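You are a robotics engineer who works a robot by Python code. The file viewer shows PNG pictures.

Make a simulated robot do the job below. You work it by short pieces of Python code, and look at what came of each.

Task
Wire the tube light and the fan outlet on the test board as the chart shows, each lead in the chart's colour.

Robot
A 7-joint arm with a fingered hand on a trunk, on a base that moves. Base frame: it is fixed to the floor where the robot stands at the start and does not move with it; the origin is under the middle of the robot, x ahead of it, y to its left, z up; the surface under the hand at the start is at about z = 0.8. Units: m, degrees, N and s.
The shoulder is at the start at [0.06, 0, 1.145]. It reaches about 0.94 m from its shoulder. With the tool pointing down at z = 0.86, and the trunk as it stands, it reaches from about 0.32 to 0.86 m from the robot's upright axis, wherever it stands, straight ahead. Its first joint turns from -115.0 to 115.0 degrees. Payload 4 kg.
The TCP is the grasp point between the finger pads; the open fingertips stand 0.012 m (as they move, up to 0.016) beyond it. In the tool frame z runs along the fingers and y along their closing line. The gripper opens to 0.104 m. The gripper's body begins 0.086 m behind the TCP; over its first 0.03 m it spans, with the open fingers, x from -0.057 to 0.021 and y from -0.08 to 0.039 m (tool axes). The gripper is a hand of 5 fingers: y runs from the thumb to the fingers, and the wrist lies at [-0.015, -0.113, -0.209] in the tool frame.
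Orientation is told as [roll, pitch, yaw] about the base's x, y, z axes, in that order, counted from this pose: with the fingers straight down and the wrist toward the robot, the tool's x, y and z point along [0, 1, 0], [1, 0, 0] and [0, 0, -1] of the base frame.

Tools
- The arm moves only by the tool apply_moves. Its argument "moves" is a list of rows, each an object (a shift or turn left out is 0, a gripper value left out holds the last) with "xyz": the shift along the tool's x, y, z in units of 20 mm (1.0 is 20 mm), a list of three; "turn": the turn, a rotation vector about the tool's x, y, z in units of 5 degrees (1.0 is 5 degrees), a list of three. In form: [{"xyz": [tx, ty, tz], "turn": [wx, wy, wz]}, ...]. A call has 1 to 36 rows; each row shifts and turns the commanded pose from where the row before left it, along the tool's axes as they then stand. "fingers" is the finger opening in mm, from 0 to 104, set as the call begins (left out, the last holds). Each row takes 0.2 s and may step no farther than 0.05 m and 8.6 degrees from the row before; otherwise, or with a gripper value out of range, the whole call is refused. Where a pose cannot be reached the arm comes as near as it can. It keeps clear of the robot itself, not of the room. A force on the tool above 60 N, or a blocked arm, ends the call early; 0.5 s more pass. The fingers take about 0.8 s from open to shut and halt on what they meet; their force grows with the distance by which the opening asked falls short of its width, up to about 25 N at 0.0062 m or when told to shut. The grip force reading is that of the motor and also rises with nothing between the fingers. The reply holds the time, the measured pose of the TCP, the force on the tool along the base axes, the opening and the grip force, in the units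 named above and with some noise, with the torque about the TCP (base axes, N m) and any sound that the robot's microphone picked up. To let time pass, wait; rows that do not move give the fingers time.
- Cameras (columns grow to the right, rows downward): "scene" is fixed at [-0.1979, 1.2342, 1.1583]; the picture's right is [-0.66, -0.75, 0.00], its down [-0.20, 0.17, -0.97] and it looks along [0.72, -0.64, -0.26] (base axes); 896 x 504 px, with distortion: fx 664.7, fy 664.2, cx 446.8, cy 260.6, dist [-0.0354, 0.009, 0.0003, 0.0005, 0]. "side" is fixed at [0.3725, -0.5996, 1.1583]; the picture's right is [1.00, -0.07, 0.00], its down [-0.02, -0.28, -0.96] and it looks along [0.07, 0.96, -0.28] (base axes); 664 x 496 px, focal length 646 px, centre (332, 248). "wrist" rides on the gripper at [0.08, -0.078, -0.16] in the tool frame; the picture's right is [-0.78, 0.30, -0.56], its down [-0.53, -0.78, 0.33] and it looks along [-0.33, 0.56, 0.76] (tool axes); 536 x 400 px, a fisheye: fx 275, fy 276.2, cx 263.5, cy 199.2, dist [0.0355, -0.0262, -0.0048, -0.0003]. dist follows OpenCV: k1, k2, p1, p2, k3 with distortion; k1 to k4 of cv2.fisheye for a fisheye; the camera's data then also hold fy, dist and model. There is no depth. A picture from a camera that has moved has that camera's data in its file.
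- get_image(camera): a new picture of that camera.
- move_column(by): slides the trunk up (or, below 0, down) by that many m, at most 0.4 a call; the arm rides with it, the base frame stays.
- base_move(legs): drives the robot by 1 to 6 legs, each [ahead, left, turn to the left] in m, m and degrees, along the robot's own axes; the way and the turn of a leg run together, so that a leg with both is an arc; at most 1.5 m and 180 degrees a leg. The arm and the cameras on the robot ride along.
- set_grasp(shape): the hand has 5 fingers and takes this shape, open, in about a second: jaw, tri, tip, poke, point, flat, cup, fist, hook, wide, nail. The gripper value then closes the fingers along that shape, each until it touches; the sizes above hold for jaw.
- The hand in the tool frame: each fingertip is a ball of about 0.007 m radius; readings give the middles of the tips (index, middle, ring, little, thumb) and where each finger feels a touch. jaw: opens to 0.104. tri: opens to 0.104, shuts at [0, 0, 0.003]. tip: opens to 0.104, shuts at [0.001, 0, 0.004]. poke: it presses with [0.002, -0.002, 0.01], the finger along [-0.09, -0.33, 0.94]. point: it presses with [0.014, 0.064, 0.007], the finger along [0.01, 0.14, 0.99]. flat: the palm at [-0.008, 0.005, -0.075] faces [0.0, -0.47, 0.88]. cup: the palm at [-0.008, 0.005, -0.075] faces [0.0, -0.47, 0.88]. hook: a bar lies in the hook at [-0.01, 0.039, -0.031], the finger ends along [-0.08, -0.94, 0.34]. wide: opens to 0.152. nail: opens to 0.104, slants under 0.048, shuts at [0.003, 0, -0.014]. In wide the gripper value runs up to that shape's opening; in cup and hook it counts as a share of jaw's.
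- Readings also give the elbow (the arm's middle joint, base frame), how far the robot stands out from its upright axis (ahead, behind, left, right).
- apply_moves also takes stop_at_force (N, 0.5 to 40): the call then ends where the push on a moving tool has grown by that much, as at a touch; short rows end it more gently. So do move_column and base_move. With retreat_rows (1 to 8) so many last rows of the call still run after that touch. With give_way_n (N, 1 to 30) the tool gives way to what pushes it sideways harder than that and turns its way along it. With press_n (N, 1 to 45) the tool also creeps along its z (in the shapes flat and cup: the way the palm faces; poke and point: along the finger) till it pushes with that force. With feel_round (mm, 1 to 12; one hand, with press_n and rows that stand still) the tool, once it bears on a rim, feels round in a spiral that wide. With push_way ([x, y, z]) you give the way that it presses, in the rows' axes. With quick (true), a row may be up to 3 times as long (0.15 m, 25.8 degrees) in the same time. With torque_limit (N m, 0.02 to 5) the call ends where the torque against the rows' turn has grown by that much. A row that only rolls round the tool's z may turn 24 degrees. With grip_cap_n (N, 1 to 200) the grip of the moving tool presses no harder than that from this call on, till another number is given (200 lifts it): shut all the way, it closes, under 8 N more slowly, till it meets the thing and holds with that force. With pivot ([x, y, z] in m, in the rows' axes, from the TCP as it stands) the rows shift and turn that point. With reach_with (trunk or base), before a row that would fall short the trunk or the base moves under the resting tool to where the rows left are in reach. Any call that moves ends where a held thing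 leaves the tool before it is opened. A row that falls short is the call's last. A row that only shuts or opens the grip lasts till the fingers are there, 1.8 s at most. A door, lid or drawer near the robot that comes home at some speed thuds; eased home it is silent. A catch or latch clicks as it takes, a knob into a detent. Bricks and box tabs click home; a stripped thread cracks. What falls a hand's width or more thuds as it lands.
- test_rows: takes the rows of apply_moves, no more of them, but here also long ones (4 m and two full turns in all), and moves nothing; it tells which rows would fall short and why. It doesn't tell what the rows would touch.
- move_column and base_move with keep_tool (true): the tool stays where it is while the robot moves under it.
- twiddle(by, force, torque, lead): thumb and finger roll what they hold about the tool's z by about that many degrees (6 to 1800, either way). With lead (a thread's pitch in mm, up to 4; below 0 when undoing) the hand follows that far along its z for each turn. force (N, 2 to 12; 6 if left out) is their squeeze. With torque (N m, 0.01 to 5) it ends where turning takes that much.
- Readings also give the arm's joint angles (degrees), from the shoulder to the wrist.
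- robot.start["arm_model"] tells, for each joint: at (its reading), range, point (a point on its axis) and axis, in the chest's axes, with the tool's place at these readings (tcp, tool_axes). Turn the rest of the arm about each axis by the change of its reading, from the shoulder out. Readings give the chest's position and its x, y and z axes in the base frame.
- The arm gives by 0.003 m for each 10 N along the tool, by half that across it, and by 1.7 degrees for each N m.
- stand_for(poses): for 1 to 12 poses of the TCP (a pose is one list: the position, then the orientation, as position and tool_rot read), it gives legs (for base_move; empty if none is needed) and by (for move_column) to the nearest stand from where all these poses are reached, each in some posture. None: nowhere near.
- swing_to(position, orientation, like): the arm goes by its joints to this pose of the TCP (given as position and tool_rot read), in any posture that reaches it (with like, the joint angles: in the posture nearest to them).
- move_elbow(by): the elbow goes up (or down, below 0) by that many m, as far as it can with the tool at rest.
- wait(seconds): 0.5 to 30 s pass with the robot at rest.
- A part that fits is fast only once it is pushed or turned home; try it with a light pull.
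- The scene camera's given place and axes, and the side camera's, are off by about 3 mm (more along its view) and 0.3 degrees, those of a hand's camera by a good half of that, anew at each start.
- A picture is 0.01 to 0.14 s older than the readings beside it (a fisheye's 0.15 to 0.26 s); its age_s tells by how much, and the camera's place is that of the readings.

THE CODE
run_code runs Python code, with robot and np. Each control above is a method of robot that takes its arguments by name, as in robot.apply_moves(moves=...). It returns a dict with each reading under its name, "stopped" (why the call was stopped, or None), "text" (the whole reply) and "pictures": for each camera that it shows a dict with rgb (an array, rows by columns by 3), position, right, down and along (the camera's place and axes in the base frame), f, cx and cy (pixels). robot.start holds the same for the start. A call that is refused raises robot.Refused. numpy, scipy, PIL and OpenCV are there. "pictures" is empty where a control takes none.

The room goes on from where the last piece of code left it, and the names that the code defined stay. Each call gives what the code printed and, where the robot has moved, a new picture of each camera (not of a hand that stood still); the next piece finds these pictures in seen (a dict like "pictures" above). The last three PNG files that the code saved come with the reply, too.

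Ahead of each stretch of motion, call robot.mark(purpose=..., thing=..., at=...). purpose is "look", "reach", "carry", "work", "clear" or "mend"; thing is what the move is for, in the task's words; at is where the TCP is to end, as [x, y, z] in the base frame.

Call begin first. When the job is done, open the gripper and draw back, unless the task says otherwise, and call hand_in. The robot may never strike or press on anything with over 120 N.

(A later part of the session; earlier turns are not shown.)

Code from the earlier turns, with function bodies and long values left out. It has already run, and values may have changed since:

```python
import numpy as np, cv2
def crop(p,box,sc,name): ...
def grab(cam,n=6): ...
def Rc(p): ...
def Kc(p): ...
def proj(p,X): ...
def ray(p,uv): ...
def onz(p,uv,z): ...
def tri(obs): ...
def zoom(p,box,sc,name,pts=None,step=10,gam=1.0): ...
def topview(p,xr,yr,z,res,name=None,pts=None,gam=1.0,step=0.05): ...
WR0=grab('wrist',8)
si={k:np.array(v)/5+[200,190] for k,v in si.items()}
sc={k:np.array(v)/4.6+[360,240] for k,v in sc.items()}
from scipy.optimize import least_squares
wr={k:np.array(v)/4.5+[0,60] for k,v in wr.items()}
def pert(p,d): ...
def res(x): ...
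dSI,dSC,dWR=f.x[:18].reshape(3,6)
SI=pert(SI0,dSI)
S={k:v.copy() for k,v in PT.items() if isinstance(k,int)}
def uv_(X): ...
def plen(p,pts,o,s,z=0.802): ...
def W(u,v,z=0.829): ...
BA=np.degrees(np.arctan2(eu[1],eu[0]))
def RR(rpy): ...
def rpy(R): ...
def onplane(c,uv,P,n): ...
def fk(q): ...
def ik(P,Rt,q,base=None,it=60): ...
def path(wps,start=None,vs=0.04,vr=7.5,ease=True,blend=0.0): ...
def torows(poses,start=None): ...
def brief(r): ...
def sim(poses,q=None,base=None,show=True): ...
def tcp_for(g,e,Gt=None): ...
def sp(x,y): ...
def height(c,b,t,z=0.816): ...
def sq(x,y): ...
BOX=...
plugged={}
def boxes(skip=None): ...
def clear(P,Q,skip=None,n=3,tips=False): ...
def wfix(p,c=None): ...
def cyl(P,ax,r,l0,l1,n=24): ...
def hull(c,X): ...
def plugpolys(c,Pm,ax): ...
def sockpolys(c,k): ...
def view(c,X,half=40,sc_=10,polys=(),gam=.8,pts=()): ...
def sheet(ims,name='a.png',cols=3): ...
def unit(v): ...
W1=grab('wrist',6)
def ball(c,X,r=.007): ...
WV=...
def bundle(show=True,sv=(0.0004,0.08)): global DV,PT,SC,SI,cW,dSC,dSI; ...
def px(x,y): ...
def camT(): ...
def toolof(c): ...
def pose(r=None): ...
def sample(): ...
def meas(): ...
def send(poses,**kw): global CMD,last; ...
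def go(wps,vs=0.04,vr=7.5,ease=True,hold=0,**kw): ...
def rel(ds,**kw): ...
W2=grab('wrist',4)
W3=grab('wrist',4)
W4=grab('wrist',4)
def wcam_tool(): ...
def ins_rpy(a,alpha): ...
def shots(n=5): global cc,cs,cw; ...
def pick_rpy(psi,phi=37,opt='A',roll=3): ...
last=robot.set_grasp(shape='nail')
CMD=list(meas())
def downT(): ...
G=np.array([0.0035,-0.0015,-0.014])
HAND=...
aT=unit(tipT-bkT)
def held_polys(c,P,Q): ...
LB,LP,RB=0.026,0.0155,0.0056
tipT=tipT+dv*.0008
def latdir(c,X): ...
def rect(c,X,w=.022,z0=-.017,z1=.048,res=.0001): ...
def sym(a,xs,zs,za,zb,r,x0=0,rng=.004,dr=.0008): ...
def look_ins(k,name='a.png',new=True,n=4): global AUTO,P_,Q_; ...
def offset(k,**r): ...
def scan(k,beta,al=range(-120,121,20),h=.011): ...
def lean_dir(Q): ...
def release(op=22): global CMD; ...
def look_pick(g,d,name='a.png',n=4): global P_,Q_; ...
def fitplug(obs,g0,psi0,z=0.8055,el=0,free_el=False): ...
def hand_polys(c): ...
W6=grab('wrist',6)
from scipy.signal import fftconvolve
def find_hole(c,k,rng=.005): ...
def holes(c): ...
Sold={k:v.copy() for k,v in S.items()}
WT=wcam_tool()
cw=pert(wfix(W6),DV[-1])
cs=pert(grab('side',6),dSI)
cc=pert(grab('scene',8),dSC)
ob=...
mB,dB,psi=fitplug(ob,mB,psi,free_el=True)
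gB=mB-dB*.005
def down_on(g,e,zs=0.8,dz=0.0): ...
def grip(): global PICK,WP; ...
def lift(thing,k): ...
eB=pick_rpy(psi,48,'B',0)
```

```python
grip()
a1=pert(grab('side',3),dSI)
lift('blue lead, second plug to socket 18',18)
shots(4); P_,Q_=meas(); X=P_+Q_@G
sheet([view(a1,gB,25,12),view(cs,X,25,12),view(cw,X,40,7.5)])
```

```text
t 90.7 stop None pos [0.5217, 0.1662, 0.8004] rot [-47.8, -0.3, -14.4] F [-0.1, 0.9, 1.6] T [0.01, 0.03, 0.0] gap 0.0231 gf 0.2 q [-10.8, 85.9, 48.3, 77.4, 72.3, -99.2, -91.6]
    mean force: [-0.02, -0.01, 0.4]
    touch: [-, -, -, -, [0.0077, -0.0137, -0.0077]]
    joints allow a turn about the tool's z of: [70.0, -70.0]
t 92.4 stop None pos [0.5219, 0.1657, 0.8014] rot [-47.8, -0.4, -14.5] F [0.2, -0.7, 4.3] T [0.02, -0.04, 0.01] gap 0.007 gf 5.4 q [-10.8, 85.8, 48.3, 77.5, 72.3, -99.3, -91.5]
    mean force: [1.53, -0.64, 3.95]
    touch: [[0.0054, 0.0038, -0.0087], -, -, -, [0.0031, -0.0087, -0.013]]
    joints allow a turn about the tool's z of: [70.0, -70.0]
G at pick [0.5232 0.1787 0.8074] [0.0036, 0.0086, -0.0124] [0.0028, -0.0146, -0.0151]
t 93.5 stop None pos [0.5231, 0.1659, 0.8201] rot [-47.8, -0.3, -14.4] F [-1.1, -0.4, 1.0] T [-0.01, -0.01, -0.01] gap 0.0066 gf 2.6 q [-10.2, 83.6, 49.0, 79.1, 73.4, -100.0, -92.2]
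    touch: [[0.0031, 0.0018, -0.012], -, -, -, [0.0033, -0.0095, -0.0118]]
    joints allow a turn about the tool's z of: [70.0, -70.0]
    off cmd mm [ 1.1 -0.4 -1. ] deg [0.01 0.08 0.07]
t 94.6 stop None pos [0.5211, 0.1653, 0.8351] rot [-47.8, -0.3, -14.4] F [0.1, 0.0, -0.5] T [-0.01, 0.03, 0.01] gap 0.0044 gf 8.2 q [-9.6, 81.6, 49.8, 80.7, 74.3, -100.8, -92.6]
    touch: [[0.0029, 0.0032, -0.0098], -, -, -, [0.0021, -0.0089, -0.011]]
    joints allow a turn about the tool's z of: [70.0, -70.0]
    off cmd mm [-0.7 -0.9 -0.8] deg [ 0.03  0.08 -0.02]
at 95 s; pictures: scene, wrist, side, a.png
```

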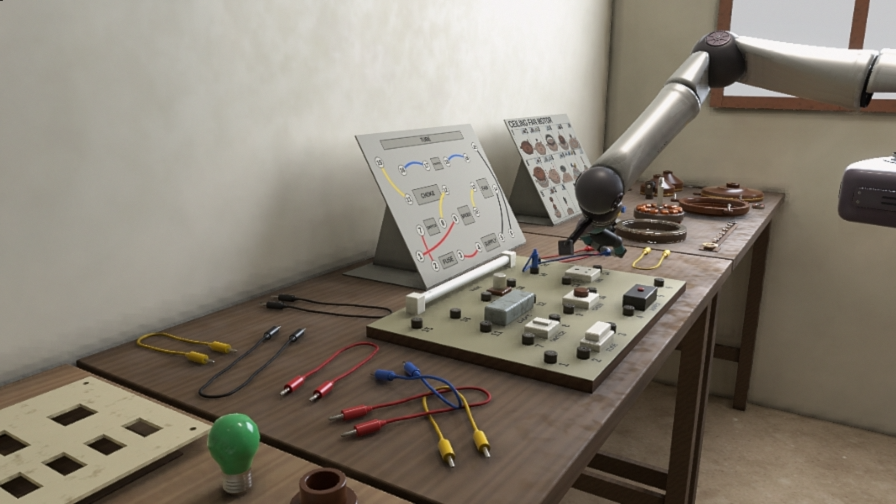

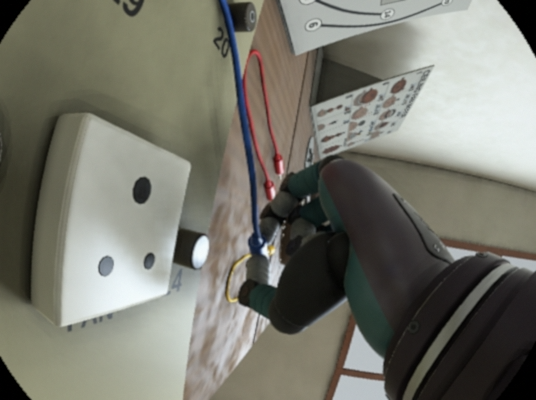

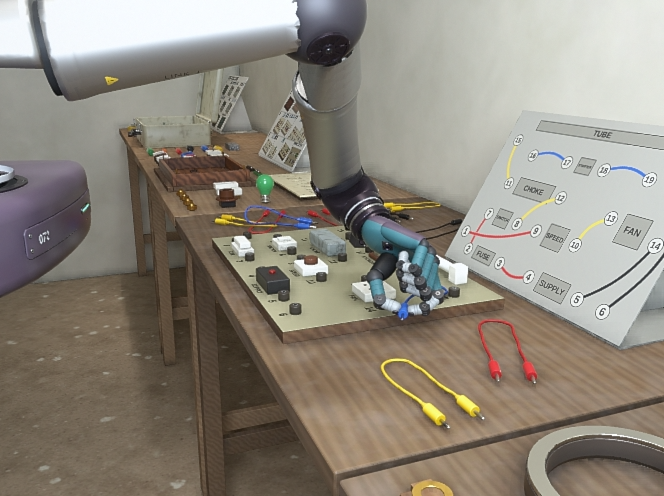

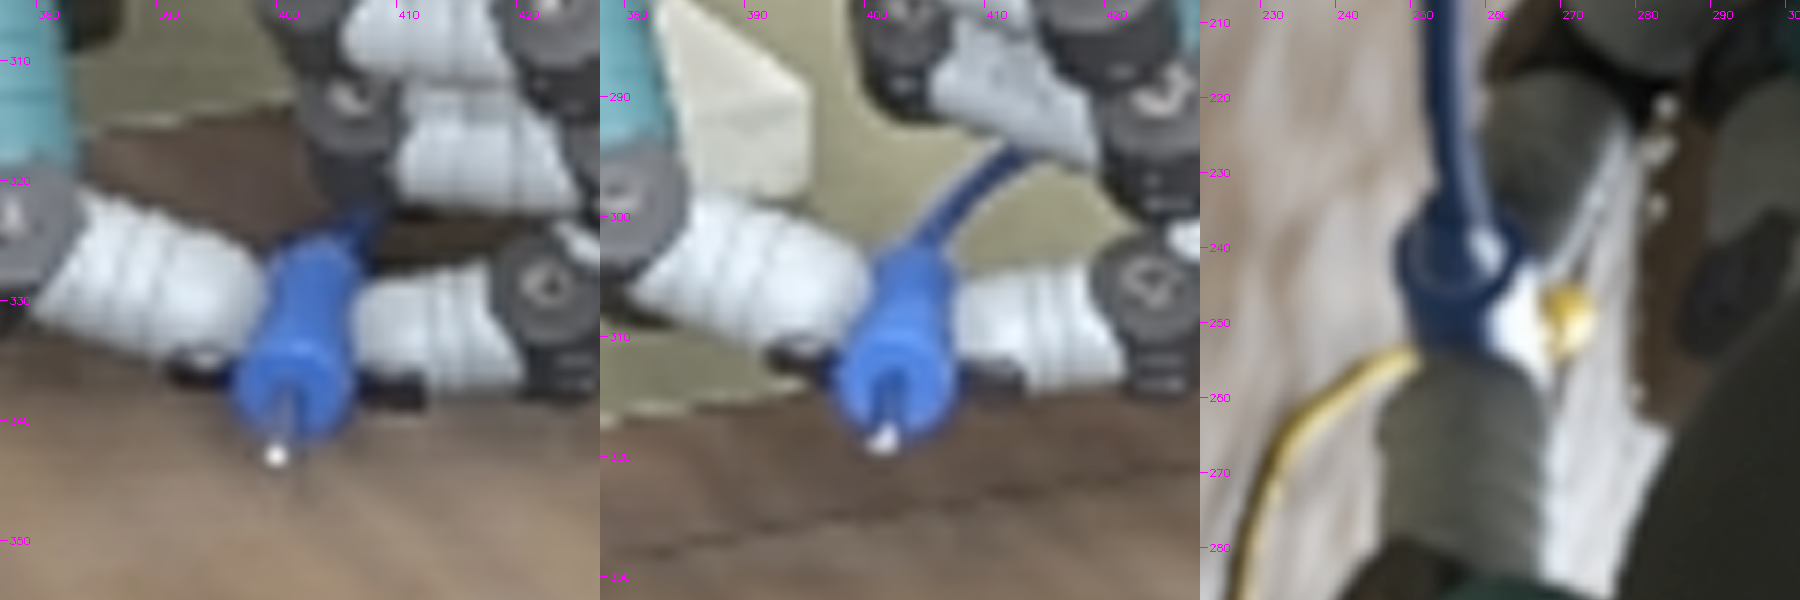

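```python
SK={'t':0,'f':-LP,'b':-LP-LB,'e':-LP-LB-.009}
def fit_held(obs,phi,opt,back=.018,sphi=4,show=True):
    """obs (camera,kind,uv). Sets tipT,aT"""
    global tipT,aT
    sg=1 if opt=='A' else -1
    def mk(x):
        a=np.array([sg*np.cos(x[0])*np.cos(x[1]),np.sin(x[1]),np.sin(x[0])*np.cos(x[1])]); dn=np.array([-sg*np.sin(x[0]),0,np.cos(x[0])])
        return G+dn*x[2]+[0,x[3],0]+a*(x[4]+LP),a
    def rs(x):
        t,a=mk(x); r=[]
        for c,k,uv in obs:
            X=t+a*SK[k]
            r+=list((proj(WT,X)[0]-uv)/.6) if c=='w' else list((proj(c,P_+Q_@X+x[5:8])[0]-uv)/.4)
        return np.r_[r,(x[0]-np.radians(phi))/np.radians(sphi),x[1]/.07,(x[2]-.003)/.0008,(x[3]+.0005)/.0012,(x[4]-back)/.002,x[5:8]/.0012]
    f=least_squares(rs,[np.radians(phi),0,.003,0,back,0,0,0],x_scale=[.03,.03]+[.001]*6); tipT,aT=mk(f.x)
    if show: print('phi %.1f yaw %.1f'%tuple(np.degrees(f.x[:2])),'h,y,back,kin mm',(f.x[2:]*1000).round(1),'res',f.fun[:2*len(obs)].round(1))
fit_held([(cs,'t',(401.75,318.7)),(cs,'f',(402.7,313.5)),('w','b',(256.1,241.4))],50,'B')
eI=ins_rpy(aT,BA-42); print(eI)
mid=[-5,0,-20]
wps=[(tcp_for(W(0.01,-0.2,0.92),mid),mid),(tcp_for(S[18]+[-0.005,-0.012,.05],eI,tipT),eI),(tcp_for(S[18]+[0,0,.008],eI,tipT),eI)]
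ps=path(wps,start=tuple(CMD),vs=.025,vr=6); q=np.array(last['joint angles'])
for i in range(0,len(ps),5): q=sim(ps[i:i+5],q)
print(min(clear(*p_,skip=18,n=1)[0] for p_ in ps))
```

```text
phi 49.0 yaw 0.8 h,y,back,kin mm [ 2.6 -0.6 17.5  0.5  0.3  0.9] res [ 0.2 -0.2 -0.4  0.6  0.  -0.1]
[ 40.9759   0.8372 -25.19  ]
sim q [  0.  73.  62.  92.  76. -91. -79.] err 0.0000 margin 15 elbow [ 0.4  -0.    1.25] wrist [0.43 0.31 1.09]
sim q [  6.  74.  69.  99.  66. -78. -57.] err 0.0000 margin 26 elbow [ 0.4  -0.03  1.24] wrist [0.41 0.29 1.11]
sim q [  2.  83.  69.  99.  41. -69. -28.] err 0.0000 margin 39 elbow [ 0.41 -0.01  1.19] wrist [0.38 0.31 1.06]
sim q [ -4.  90.  66.  90.  32. -67. -22.] err 0.0001 margin 46 elbow [0.41 0.02 1.15] wrist [0.39 0.34 1.01]
(0.0213, 'litPIP', 's19')
at 95 s; pictures: none, as the robot has not moved
```

```python
go(wps,vs=.025,vr=6); look_ins(18,n=6)
```

```text
t 98.8 stop None pos [0.5516, 0.431, 0.8557] rot [40.9, 1.1, -25.3] F [0.2, -0.2, 0.8] T [0.01, -0.01, 0.02] gap 0.0044 gf 8.2 q [-3.6, 90.5, 66.5, 90.2, 32.0, -66.7, -21.4]
    touch: [[0.0027, 0.0035, -0.0103], -, -, -, [0.0021, -0.0098, -0.0097]]
    joints allow a turn about the tool's z of: [170.0, -360.0]
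    off cmd mm [ 0.5  0.1 -0.8] deg [-0.01  0.24 -0.12]
w socket -0.3  body -0.1 (pred -0.0)  pin 3.8 (pred -0.0) l [ 0.09 -1.  ]
s socket -0.4  body -0.1 (pred 0.5)  pin 2.8 (pred 0.5) l [ 0.99 -0.17]
c socket 0.3  body 0.1 (pred -0.4)  pin 0.3 (pred -0.4) l [-0.73 -0.68]
pred tip-socket mm [0.4 0.1 7.2] axis [-0.004 -0.    -1.   ]
at 99 s; pictures: scene, wrist, side, a.png
```

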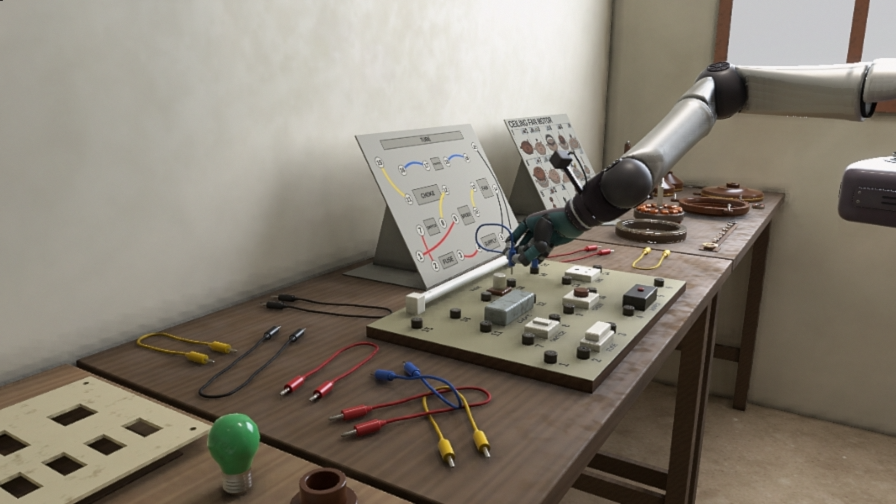

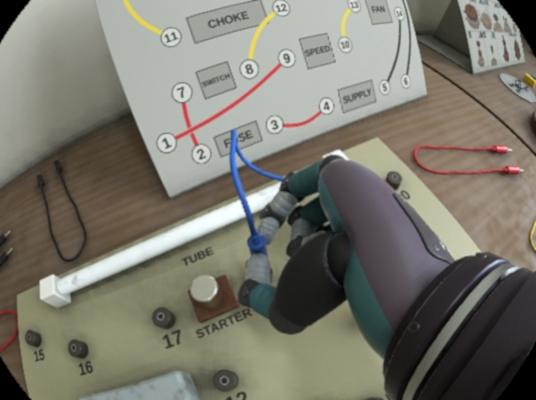

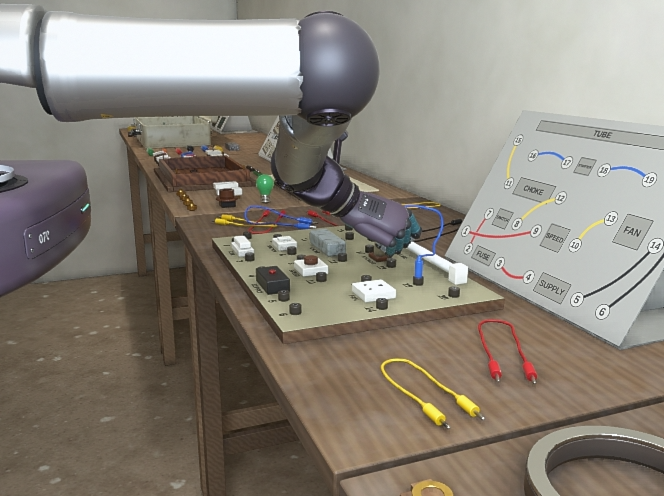

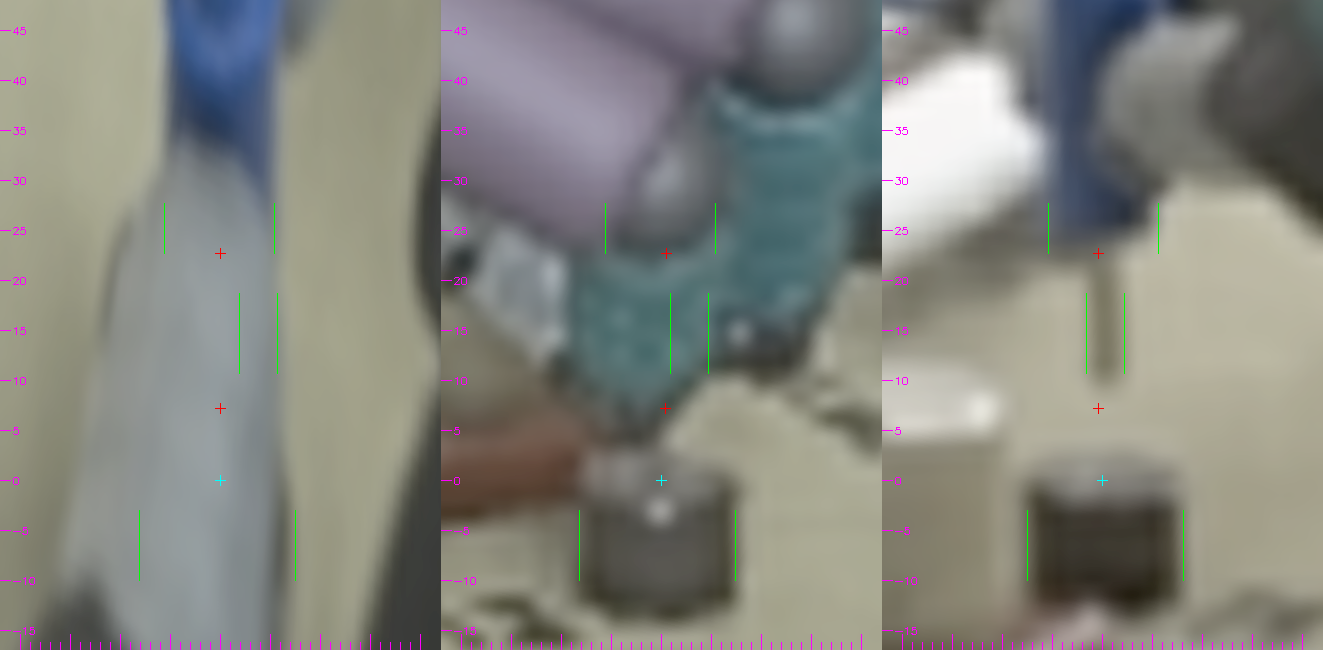

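```python
def pnp(c,o=None,show=True):
    o=holes(c) if o is None else o
    if not o: print('no holes'); return np.zeros(6)
    ks=list(o); X=np.array([S[k] for k in ks]); U=np.array([o[k] for k in ks])
    f=least_squares(lambda d:np.r_[((proj(pert(c,d),X)-U)/.4).ravel(),d[:3]/.0015,d[3:]/np.radians(.15)],np.zeros(6),x_scale=1e-3,loss='soft_l1',f_scale=1.5)
    if show: print('pnp',ks,(f.x*1000).round(1),'res px',(f.fun[:2*len(ks)]*.4).round(1))
    return f.x
def true_tip(c,d):
    c2=pert(c,d); v=Rc(WT)@(tipT-WT['position']); return c2['position']+Rc(c2).T@v
W7=grab('wrist',6); c=wfix(W7); o=holes(c); d=pnp(c,o); print((true_tip(c,d)-S[18])*1000)
WV.append((W7,o)); bundle(sv=(0.0012,0.1)); WT=wcam_tool(); c=wfix(W7); d=pnp(c,o); print((true_tip(c,d)-S[18])*1000)
for k in (1,6,14,19,20,18): print(k,S[k])
```

```text
pnp [15, 16, 17, 20, 12] [ 0.6 -2.   1.3  3.4 -0.  -2.7] res px [-0.1 -0.1 -0.2 -0.2 -0.3 -0.1 -0.1  0.2  1.2  0.1]
[ 1.3954 -1.782   8.2253]
cost 37.94003304044274 rms [0.2  0.29 0.24 0.22 0.32 0.05]
[[-0.6583 -1.1472 -3.6423  1.778   0.2885  0.3135]
 [-0.982   0.0151 -3.1196 -2.6369  0.7702  2.6952]
 [-0.0471 -2.0911 -2.5781 -1.0432  3.2779  1.9747]
 [-0.8119 -0.4503 -0.6099 -0.2588  0.9593 -0.6016]
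 [ 1.7676 -0.4664 -0.8153 -1.7129  1.3028 -1.362 ]
 [-0.5427  2.6168  3.4872 -0.2181  0.4682  2.6586]
 [ 0.2489 -0.6354  0.7025  0.5638 -0.0177 -1.6891]]
pnp [15, 16, 17, 20, 12] [ 0.2 -0.6  0.7  0.6 -0.1 -1.8] res px [-0.1 -0.  -0.  -0.1  0.  -0.   0.1  0.1  0.   0. ]
[ 0.8421 -2.0469  7.9347]
1 [0.2959 0.6247 0.8277]
6 [0.3823 0.2333 0.8278]
14 [0.5044 0.2443 0.8277]
19 [0.5754 0.3382 0.8278]
20 [0.618  0.2832 0.8278]
18 [0.5481 0.429  0.8278]
at 99 s; pictures: none, as the robot has not moved
```

```python
def enter(k,off,h,thing,depth=.007):
    global Z0
    robot.mark(purpose='work',thing=thing,at=list(CMD[0]-off+[0,0,-h-.02]))
    Z0=meas()[0][2]-h; n=int(np.ceil((h-.005+depth)/.003))
    rel([-off*.8+[0,0,-.0025],-off*.2+[0,0,-.0025]]+[[0,0,-(h-.005+depth)/n]]*n,stop_at_force=3.5)
    dep=Z0-meas()[0][2]; print('depth mm %.1f'%(dep*1000)); return dep
def push(dep,extra=.008):
    tot=.0155-dep+extra; n=int(np.ceil(tot/.002))
    r=rel([[0,0,0]]+[[0,0,-tot/n]]*n+[[0,0,0]],fingers=0,grip_cap_n=200,stop_at_force=17)
    print('depth mm %.1f'%((Z0-meas()[0][2])*1000)); return 'snap' in r['text']
dep=enter(18,np.array([.0012,-.0015,0]),.009,'blue lead, plug into socket 18')
if dep>.005: ok=push(dep); print(ok)
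look_ins(18)
```

```text
t 100.5 stop stopped in row 6: the force on the tool changed by as much as was asked; the commanded pose now lies on the row's line, as far along as the tool got pos [0.55, 0.433, 0.8453] rot [40.9, 1.0, -25.4] F [0.8, -1.0, 0.8] T [-0.03, -0.04, 0.01] gap 0.0036 gf 11.8 q [-4.1, 91.0, 66.3, 89.7, 31.6, -66.7, -21.2]
    touch: [[0.0011, 0.0028, -0.0081], -, -, -, [0.0017, -0.0091, -0.0105]]
    joints allow a turn about the tool's z of: [170.0, -360.0]
    stopped in row 6: the force on the tool changed by as much as was asked; the commanded pose now lies on the row's line, as far along as the tool got
depth mm 1.0
w socket -0.8  body -5.5 (pred -1.5)  pin 1.1 (pred -1.5) l [ 0.06 -1.  ]
s socket -0.6  body -1.3 (pred -1.1)  pin 2.2 (pred -1.2) l [ 0.99 -0.17]
c socket 0.4  body -0.3 (pred -0.4)  pin 0.3 (pred -0.3) l [-0.73 -0.68]
pred tip-socket mm [-0.9  1.5 -2.5] axis [-0.003  0.    -1.   ]
at 101 s; pictures: scene, wrist, side, a.png
```

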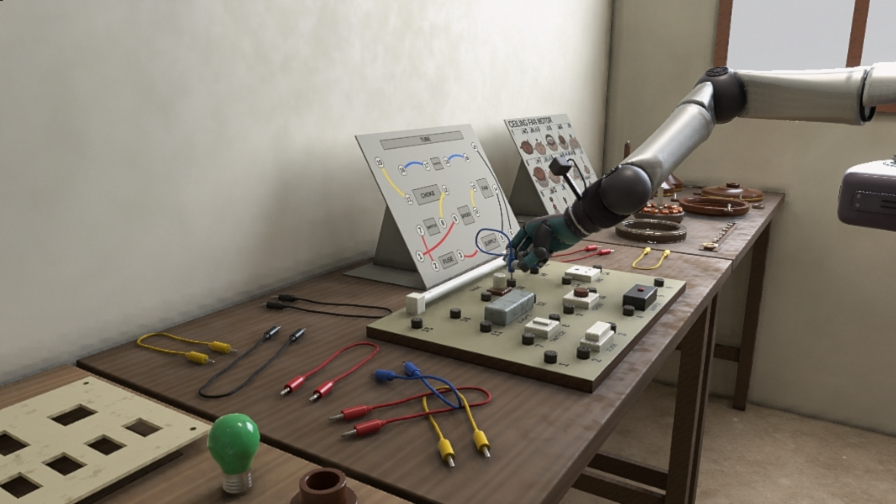

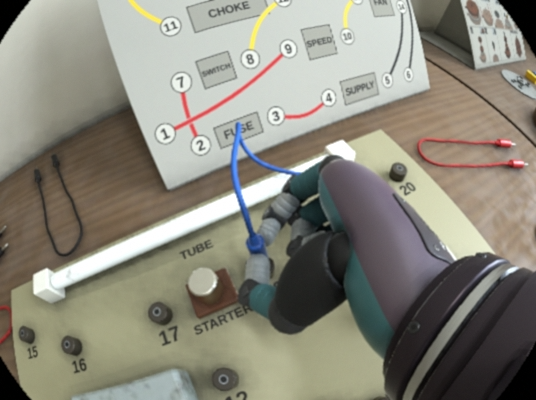

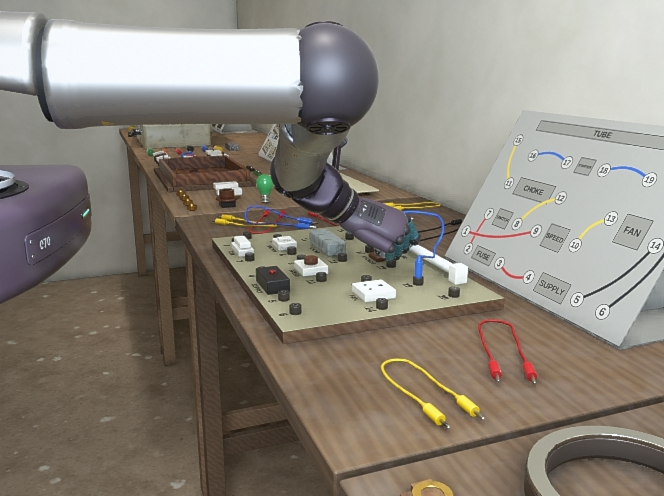

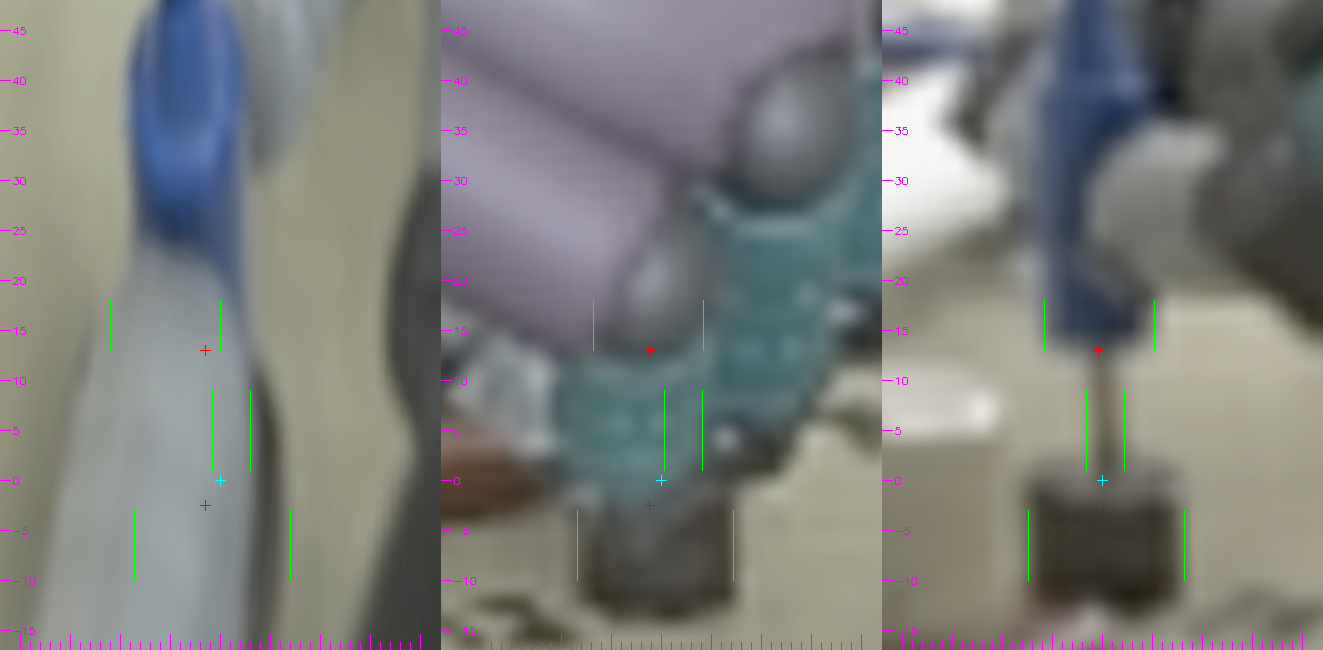

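```python
last=robot.wait(seconds=0.6); brief(last)
sheet([view(WT|{'rgb':W7['rgb']},(258,243),22,14),view(WT|{'rgb':grab('wrist',5)['rgb']},(258,243),22,14)])
```

```text
t 101.4 stop None pos [0.5495, 0.4332, 0.8455] rot [40.9, 1.0, -25.3] F [0.2, -1.4, -0.4] T [0.02, 0.03, 0.01] gap 0.0045 gf 8.8 q [-4.1, 91.0, 66.3, 89.7, 31.7, -66.6, -21.2]
    mean force: [0.88, -0.72, 0.55]
    touch: [[0.003, 0.0028, -0.0095], -, -, -, [0.0028, -0.0093, -0.0111]]
at 102 s; pictures: scene, wrist, side, a.png
```

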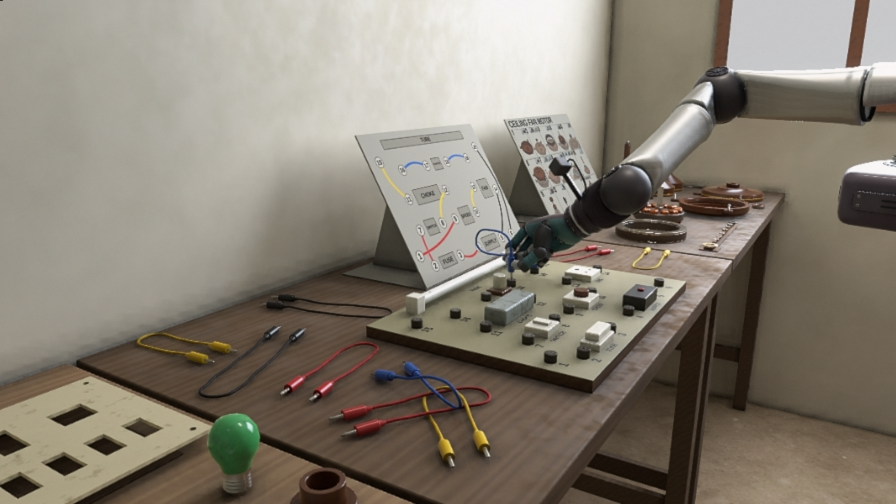

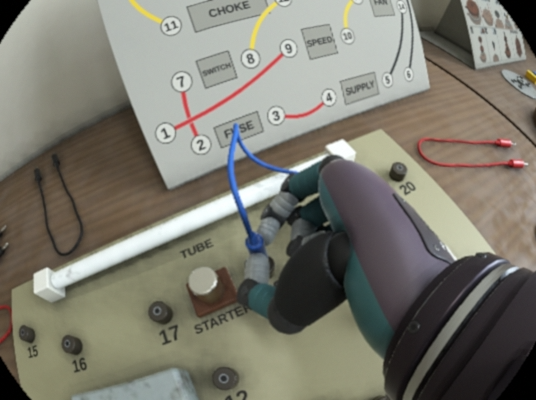

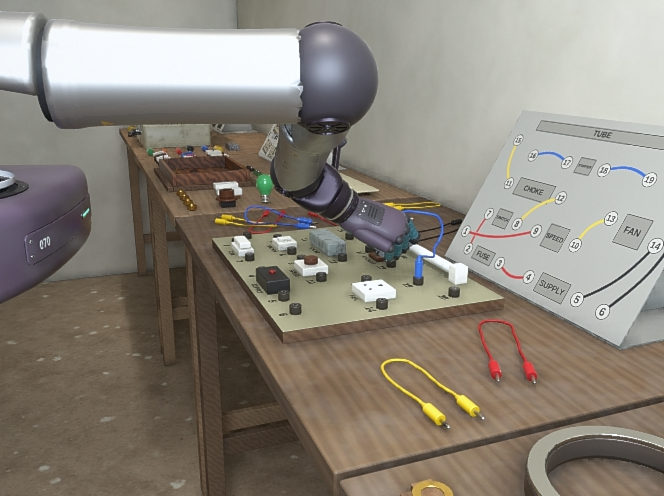

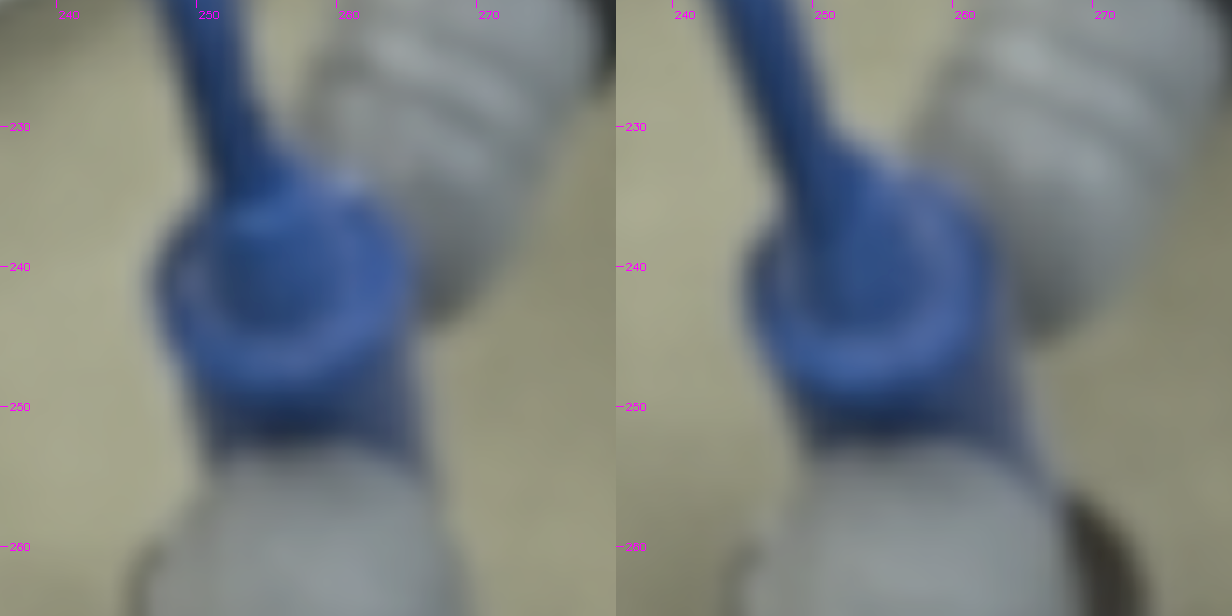

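```python
CMD=list(meas())
rel([[.0012,-.0014,0],[.0003,-.0003,-.001],[0,0,-.002],[0,0,-.002],[0,0,-.002],[0,0,0],[0,0,0]],stop_at_force=5)
dep=Z0-meas()[0][2]; print(dep)
look_ins(18)
```

```text
t 103.4 stop None pos [0.5514, 0.4315, 0.8393] rot [40.9, 1.0, -25.3] F [0.2, 0.4, 2.1] T [-0.01, 0.0, 0.0] gap 0.0041 gf 17.5 q [-4.2, 91.5, 65.7, 89.2, 31.0, -66.1, -20.8]
    mean force: [-0.59, 0.33, 2.9]
    touch: [[0.0015, 0.0016, -0.0097], -, -, -, [0.0017, -0.0087, -0.0087]]
    joints allow a turn about the tool's z of: [160.0, -360.0]
    off cmd mm [ 1.3 -0.1  1. ] deg [ 0.04 -0.04  0.06]
0.007033256612961725
w socket -3.2  body -0.1 (pred 0.2)  pin 3.4 (pred 0.2) l [ 0.08 -1.  ]
s socket -0.4  body 0.4 (pred 0.7)  pin 4.4 (pred 0.7) l [ 0.99 -0.17]
c socket 0.4  body -0.8 (pred -0.4)  pin -4.3 (pred -0.4) l [-0.73 -0.68]
pred tip-socket mm [ 0.7 -0.2 -8.5] axis [-0.003  0.    -1.   ]
at 103 s; pictures: scene, wrist, side, a.png
```

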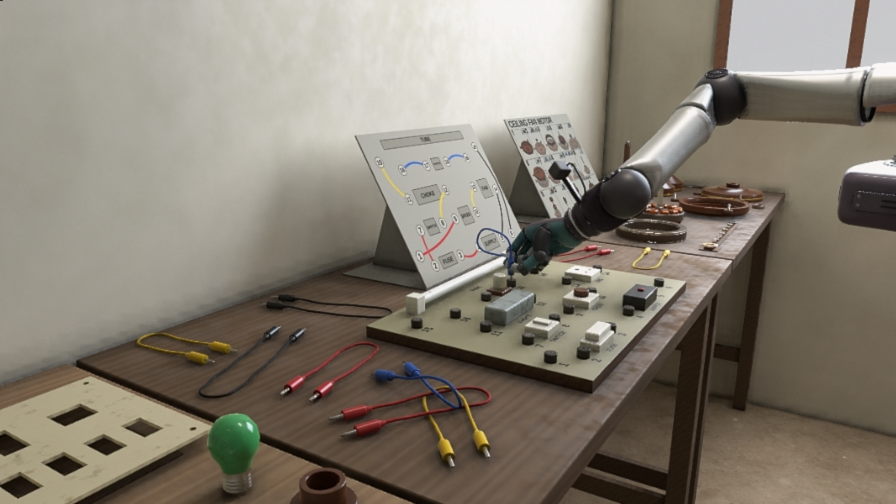

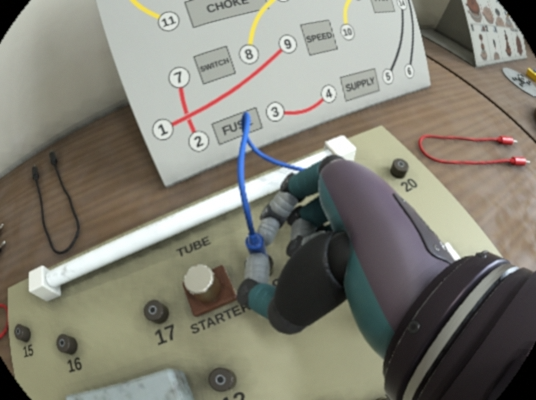

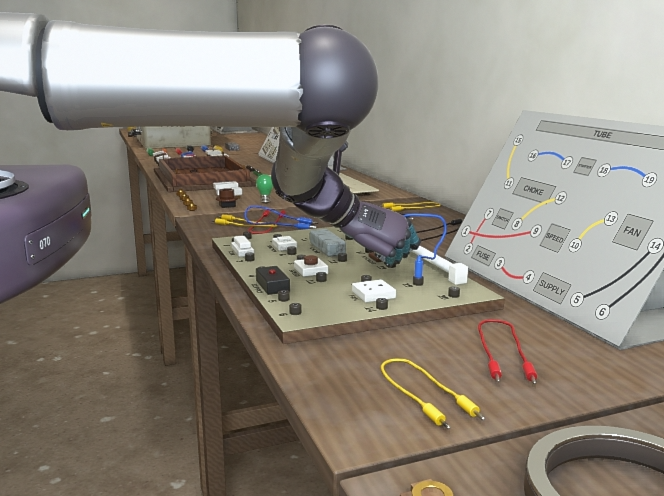

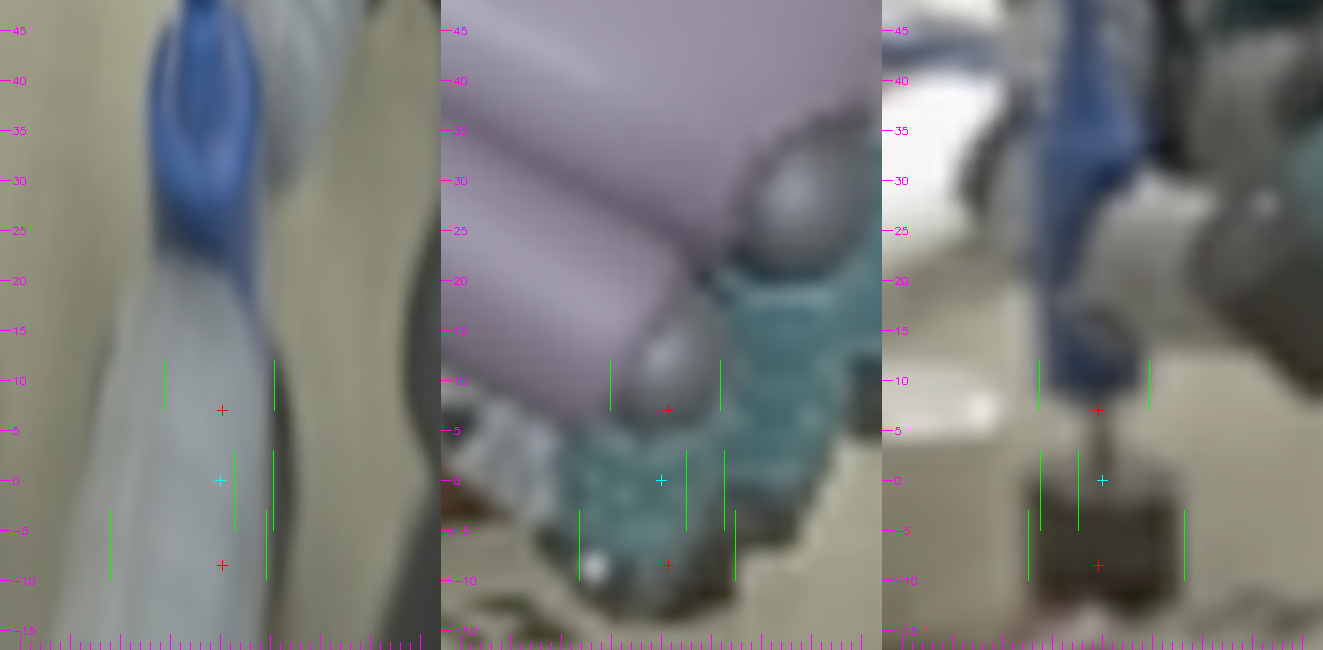

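```python
def push(dep,extra=.008,side=(0,0)):
    tot=.0155-dep+extra; n=int(np.ceil(tot/.002))
    r=rel([[side[0],side[1],0]]+[[0,0,-tot/n]]*n+[[0,0,0]],fingers=0,grip_cap_n=200,stop_at_force=15)
    print('depth mm %.1f'%((Z0-meas()[0][2])*1000)); return 'snap' in r['text']
ok=push(.007,.007,(-.0007,-.0008)); print(ok)
look_ins(18)
```

```text
t 105.6 stop None pos [0.5499, 0.4311, 0.8293] rot [41.2, 0.9, -25.4] F [-3.0, -1.0, 15.3] T [-0.03, 0.06, 0.01] gap 0.0037 gf 24.9 q [-4.4, 92.5, 64.7, 88.6, 29.7, -65.6, -19.6]
    touch: [[0.0017, 0.0033, -0.01], -, -, -, [0.0028, -0.0087, -0.0091]]
    joints allow a turn about the tool's z of: [160.0, -360.0]
    heard: snap
    off cmd mm [-0.8  0.2  6.1] deg [ 0.22 -0.22 -0.08]
depth mm 16.9
True
w socket -3.4  body 2.3 (pred 0.6)  pin 2.8 (pred 0.5) l [ 0.09 -1.  ]
s socket -3.8  body 2.4 (pred -1.3)  pin 2.4 (pred -1.3) l [ 0.99 -0.17]
c socket 0.4  body 3.2 (pred 1.5)  pin 3.2 (pred 1.5) l [-0.73 -0.68]
pred tip-socket mm [ -1.4  -0.6 -18.4] axis [ 0.     0.004 -1.   ]
at 106 s; pictures: scene, wrist, side, a.png
```

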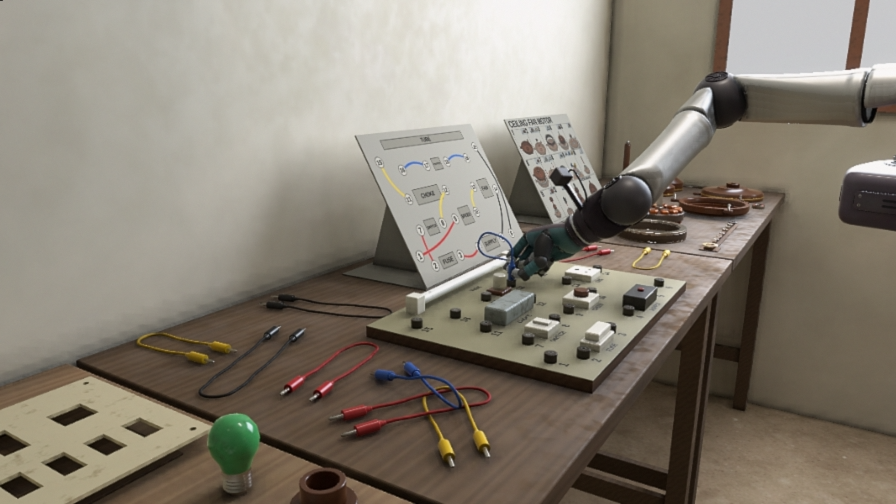

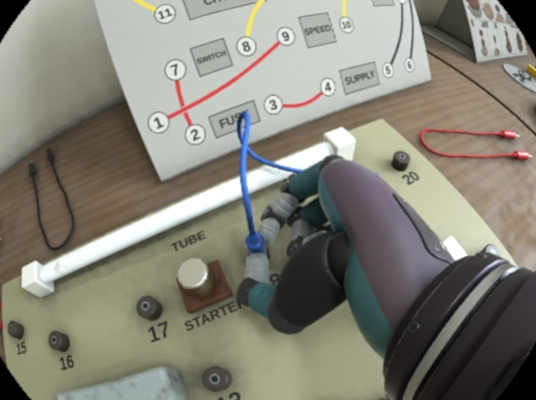

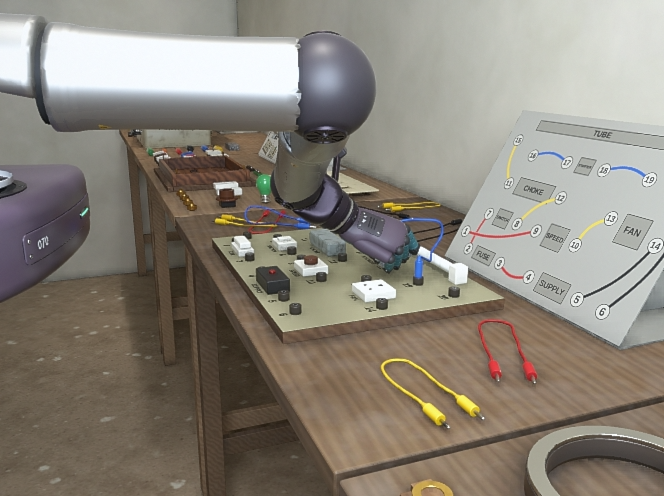

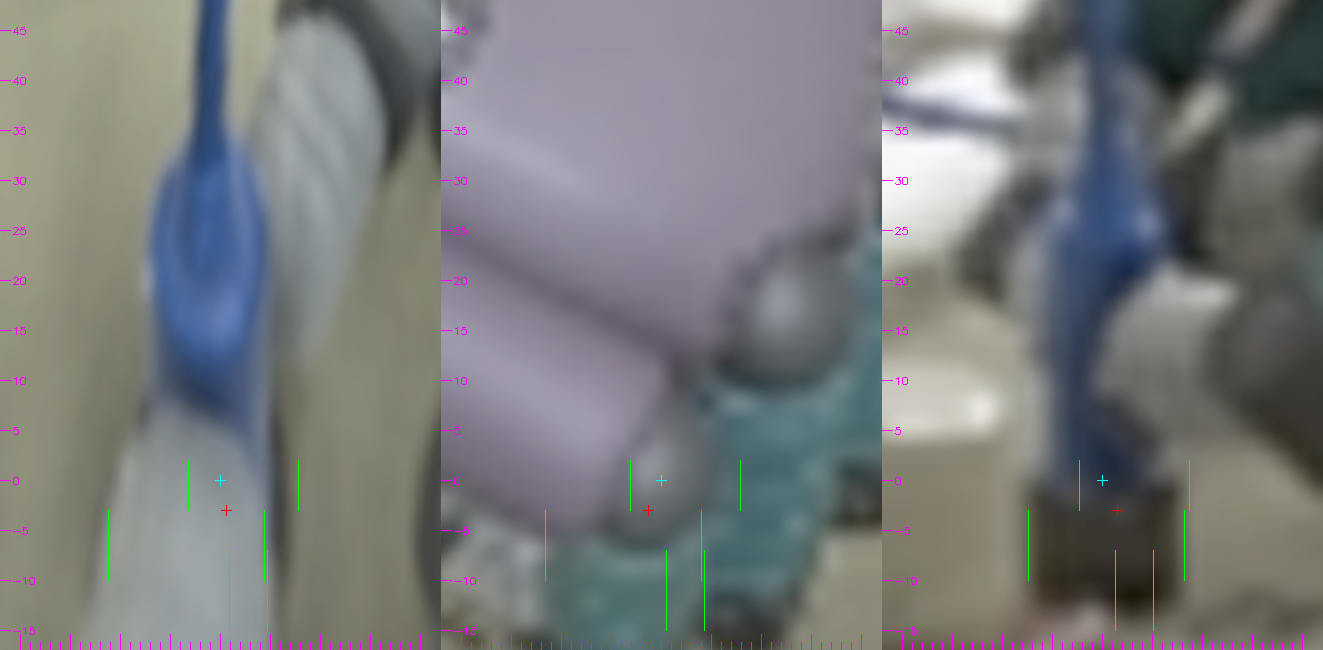

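```python
plugged[18]='blue'
J=dict(HAND); J['ringMCP']=(-.029,.029,-.078,.01); J['palmX']=(.004,-.005,-.103,.014); J['camarm']=(.045,-.078,-.16,.009)
for a_,b_,n_ in (('itip','idxDIP',1),('idxDIP','idxPIP',1),('idxPIP','idxMCP',2),('ttip','thIP',1),('thIP','thMCP',2),('thMCP','thCMC',1),('litPIP','litMCP',2),('litPIP','litDIP',1),('ringPIP','ringDIP',1),('litMCP','palm',2),('idxMCP','palmX',1)):
    for i in range(n_):
        t=(i+1)/(n_+1); J['%s-%s%d'%(a_,b_,i)]=tuple((1-t)*np.array(J[a_])+t*np.array(J[b_]))
HP=np.array(list(J.values())); HN=list(J)
BOX.update(supply=(-.152,-.116,-.101,-.032,.838),lamp=(-.139,-.131,-.074,-.066,.843),fuse=(-.149,-.119,.1,.156,.828),fusetop=(-.144,-.125,.107,.148,.842),starter=(.071,.089,-.009,.009,.849),starterb=(.065,.095,-.015,.015,.822),choke=(-.001,.036,.04,.147,.84))
def boxes(skip=None):
    B=dict(BOX)
    for k,v in S.items():
        if k==skip: continue
        u,w=uv_(v); B['s%d'%k]=(u-.007,u+.007,w-.007,w+.007,.828)
        if k in plugged: B['p%d'%k]=(u-.005,u+.005,w-.005,w+.005,.865)
    return B
def iclear(k,beta,ab,piv=0):
    e=[beta,0,ab+BA]; c1=clear(tcp_for(S[k]+[0,0,.027],e),RR(e),k,1)[0]
    e=[beta-np.sign(beta)*piv,0,ab+BA]; c2=clear(tcp_for(S[k]+[0,0,.0145],e),RR(e),k,1)[0]
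    return min(c1,c2)
def scan(k,beta,al=range(-180,180,15),piv=0,extra=(),thr=-.004):
    for x in extra: plugged[x]='tmp'
    o=[(a_,iclear(k,beta,a_,piv)) for a_ in al]
    for x in extra: del plugged[x]
    print('socket',k,'beta',beta,'piv',piv,'with',extra,':',' '.join('%d:%.0f(%s)'%(a_,c[0]*1000,c[2]) for a_,c in o if c[0]>thr))
scan(4,39,range(-10,50,5)); scan(4,39,range(-10,50,5),piv=10)
scan(3,39,extra=(4,)); scan(13,36,extra=(3,4)); scan(10,40,extra=(3,4,13)); scan(10,36,extra=(3,4)); scan(13,40,extra=(3,4,10))
```

```text
socket 4 beta 39 piv 0 with () : 30:-4(supply) 35:-2(speed)
socket 4 beta 39 piv 10 with () : 5:-1(lamp) 10:0(supply) 15:1(supply) 20:1(supply) 25:2(supply) 30:1(supply) 35:-0(supply) 40:-1(supply) 45:-2(supply)
socket 3 beta 39 piv 0 with (4,) : -165:-4(fusetop) -150:5(fusetop) -135:5(fusetop) -120:-3(fusetop) -75:-3(fusetop) -60:4(fusetop) -45:9(board) -30:2(p4) 15:4(p4) 30:9(board) 45:9(board) 60:2(fusetop) 75:-4(fusetop)
socket 13 beta 36 piv 0 with (3, 4) : -180:8(speed) -165:7(speed) -150:1(s10) -135:2(s10) -120:5(fan) -105:4(fan) -90:-0(fan) -75:-1(fan) -60:-2(fan) -45:-3(fan) -30:-3(fan) -15:-3(fan) 0:-1(fan) 15:1(fan) 30:5(fan) 75:3(p19) 90:5(fan) 105:5(fan) 120:1(p18) 135:4(p18) 150:10(fan) 165:12(board)
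socket 10 beta 40 piv 0 with (3, 4, 13) : -165:-4(knob) -150:2(speed) -75:-2(knob) -60:5(knob) -45:7(speed) -30:8(board) -15:8(p13) 15:1(fan) 60:1(p13) 75:2(knob) 90:1(knob)
socket 10 beta 36 piv 0 with (3, 4) : -165:-4(knob) -150:3(p4) -75:-2(knob) -60:5(knob) -45:8(speed) -30:12(board) -15:9(fan) 0:-2(fan) 15:2(fan) 30:1(s13) 45:2(s13) 60:6(speed) 75:2(knob) 90:1(knob)
socket 13 beta 40 piv 0 with (3, 4, 10) : -180:8(board) -165:4(speed) -120:1(p10) -105:2(fan) -90:-3(fan) -75:-3(fan) 15:-2(fan) 30:3(fan) 75:-2(p19) 90:5(fan) 105:5(fan) 120:-3(p18) 135:-2(p18) 150:5(p18) 165:8(p10)
at 106 s; pictures: none, as the robot has not moved
```

```python
mB,dB,psi=fitplug([(SI,'t',si['Y1b']),(SI,'f',si['Y1bf']),(pert(wfix(WR0),DV[0]),'t',wr['Y1b']),(pert(wfix(WR0),DV[0]),'b',np.array([904,960])/4.5+[0,60])],[0.52,-0.022],-70)
def plan(wps,vs=.04,vr=7.5,skip=None,test=True):
    ps=path(wps,start=tuple(CMD),vs=vs,vr=vr); q=np.array(last['joint angles']); n=max(1,int(np.ceil(len(ps)/3)))
    for i in range(0,len(ps),n): q=sim(ps[i:i+n],q)
    print(len(ps),'rows; clearance',min(clear(*p_,skip=skip,n=1)[0] for p_ in ps[1:]))
    t=robot.test_rows(moves=torows(ps,start=tuple(CMD))[:36])['text'].split('\nfingertips')[0]; print(t); return t.startswith('every row')
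def wp(g,e,Gt=None): return (tcp_for(g,e,Gt),list(e))
release(18)
eB=pick_rpy(psi,54,'B',0); gB=mB-dB*.005; yh=RR(eB)[:,1]
print(clear(tcp_for(np.r_[gB[:2],.808],eB),RR(eB),n=3))
robot.mark(purpose='reach',thing='yellow lead, first plug',at=list(tcp_for(gB,eB)))
wps=[wp(W(-0.02,-0.24,0.93),[-5,0,-5]),wp(gB-yh*.004+[0,0,.035],eB)]
if plan(wps): go(wps); look_pick(mB,dB)
```

```text
mid [ 0.5188 -0.0237  0.8051] [-0.0787 -0.4696] psi -71.2 el 0.2 res [ 0.2  0.  -0.1 -1.3  1.1  0.8  0.8  0.3 -1.   0.3]
t 107.3 stop None pos [0.5376, 0.4025, 0.8817] rot [40.8, 1.0, -25.3] F [1.1, 0.1, 0.3] T [0.03, -0.02, 0.04] gap 0.0184 gf 0.1 q [1.1, 87.4, 67.5, 98.1, 32.9, -69.1, -20.9]
    joints allow a turn about the tool's z of: [170.0, -100.0]
    off cmd mm [-0.8 -0.6 -1.3] deg [-0.03  0.02  0.01]
[(0.0006, 'ttip', 'table'), (0.0417, 'cam', 'board'), (0.0907, 'cam', 's6')]
sim q [ 13.  68.  67. 108.  66. -69. -65.] err 0.0000 margin 44 elbow [ 0.38 -0.07  1.28] wrist [0.39 0.24 1.12]
sim q [ 17.  62.  50. 117.  57. -74. -91.] err 0.0000 margin 35 elbow [ 0.36 -0.09  1.32] wrist [0.38 0.15 1.06]
sim q [ 16.  69.  31. 118.  34. -80. -91.] err 0.0000 margin 33 elbow [ 0.38 -0.09  1.28] wrist [0.36 0.08 0.97]
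16 rows; clearance (0.0327, 'ttip', 'table')
every row is in reach
t 111.0 stop None pos [0.5205, -0.0325, 0.837] rot [-53.8, 0.0, 18.8] F [-0.3, 0.5, 0.2] T [0.0, 0.02, -0.01] gap 0.0182 gf 0.1 q [16.7, 67.9, 32.5, 119.0, 34.5, -79.8, -91.8]
    joints allow a turn about the tool's z of: [290.0, -60.0]
    off cmd mm [2.1 0.1 0.9] deg [ 0.17  0.04 -0.01]
at 111 s; pictures: scene, wrist, side, a.png
```

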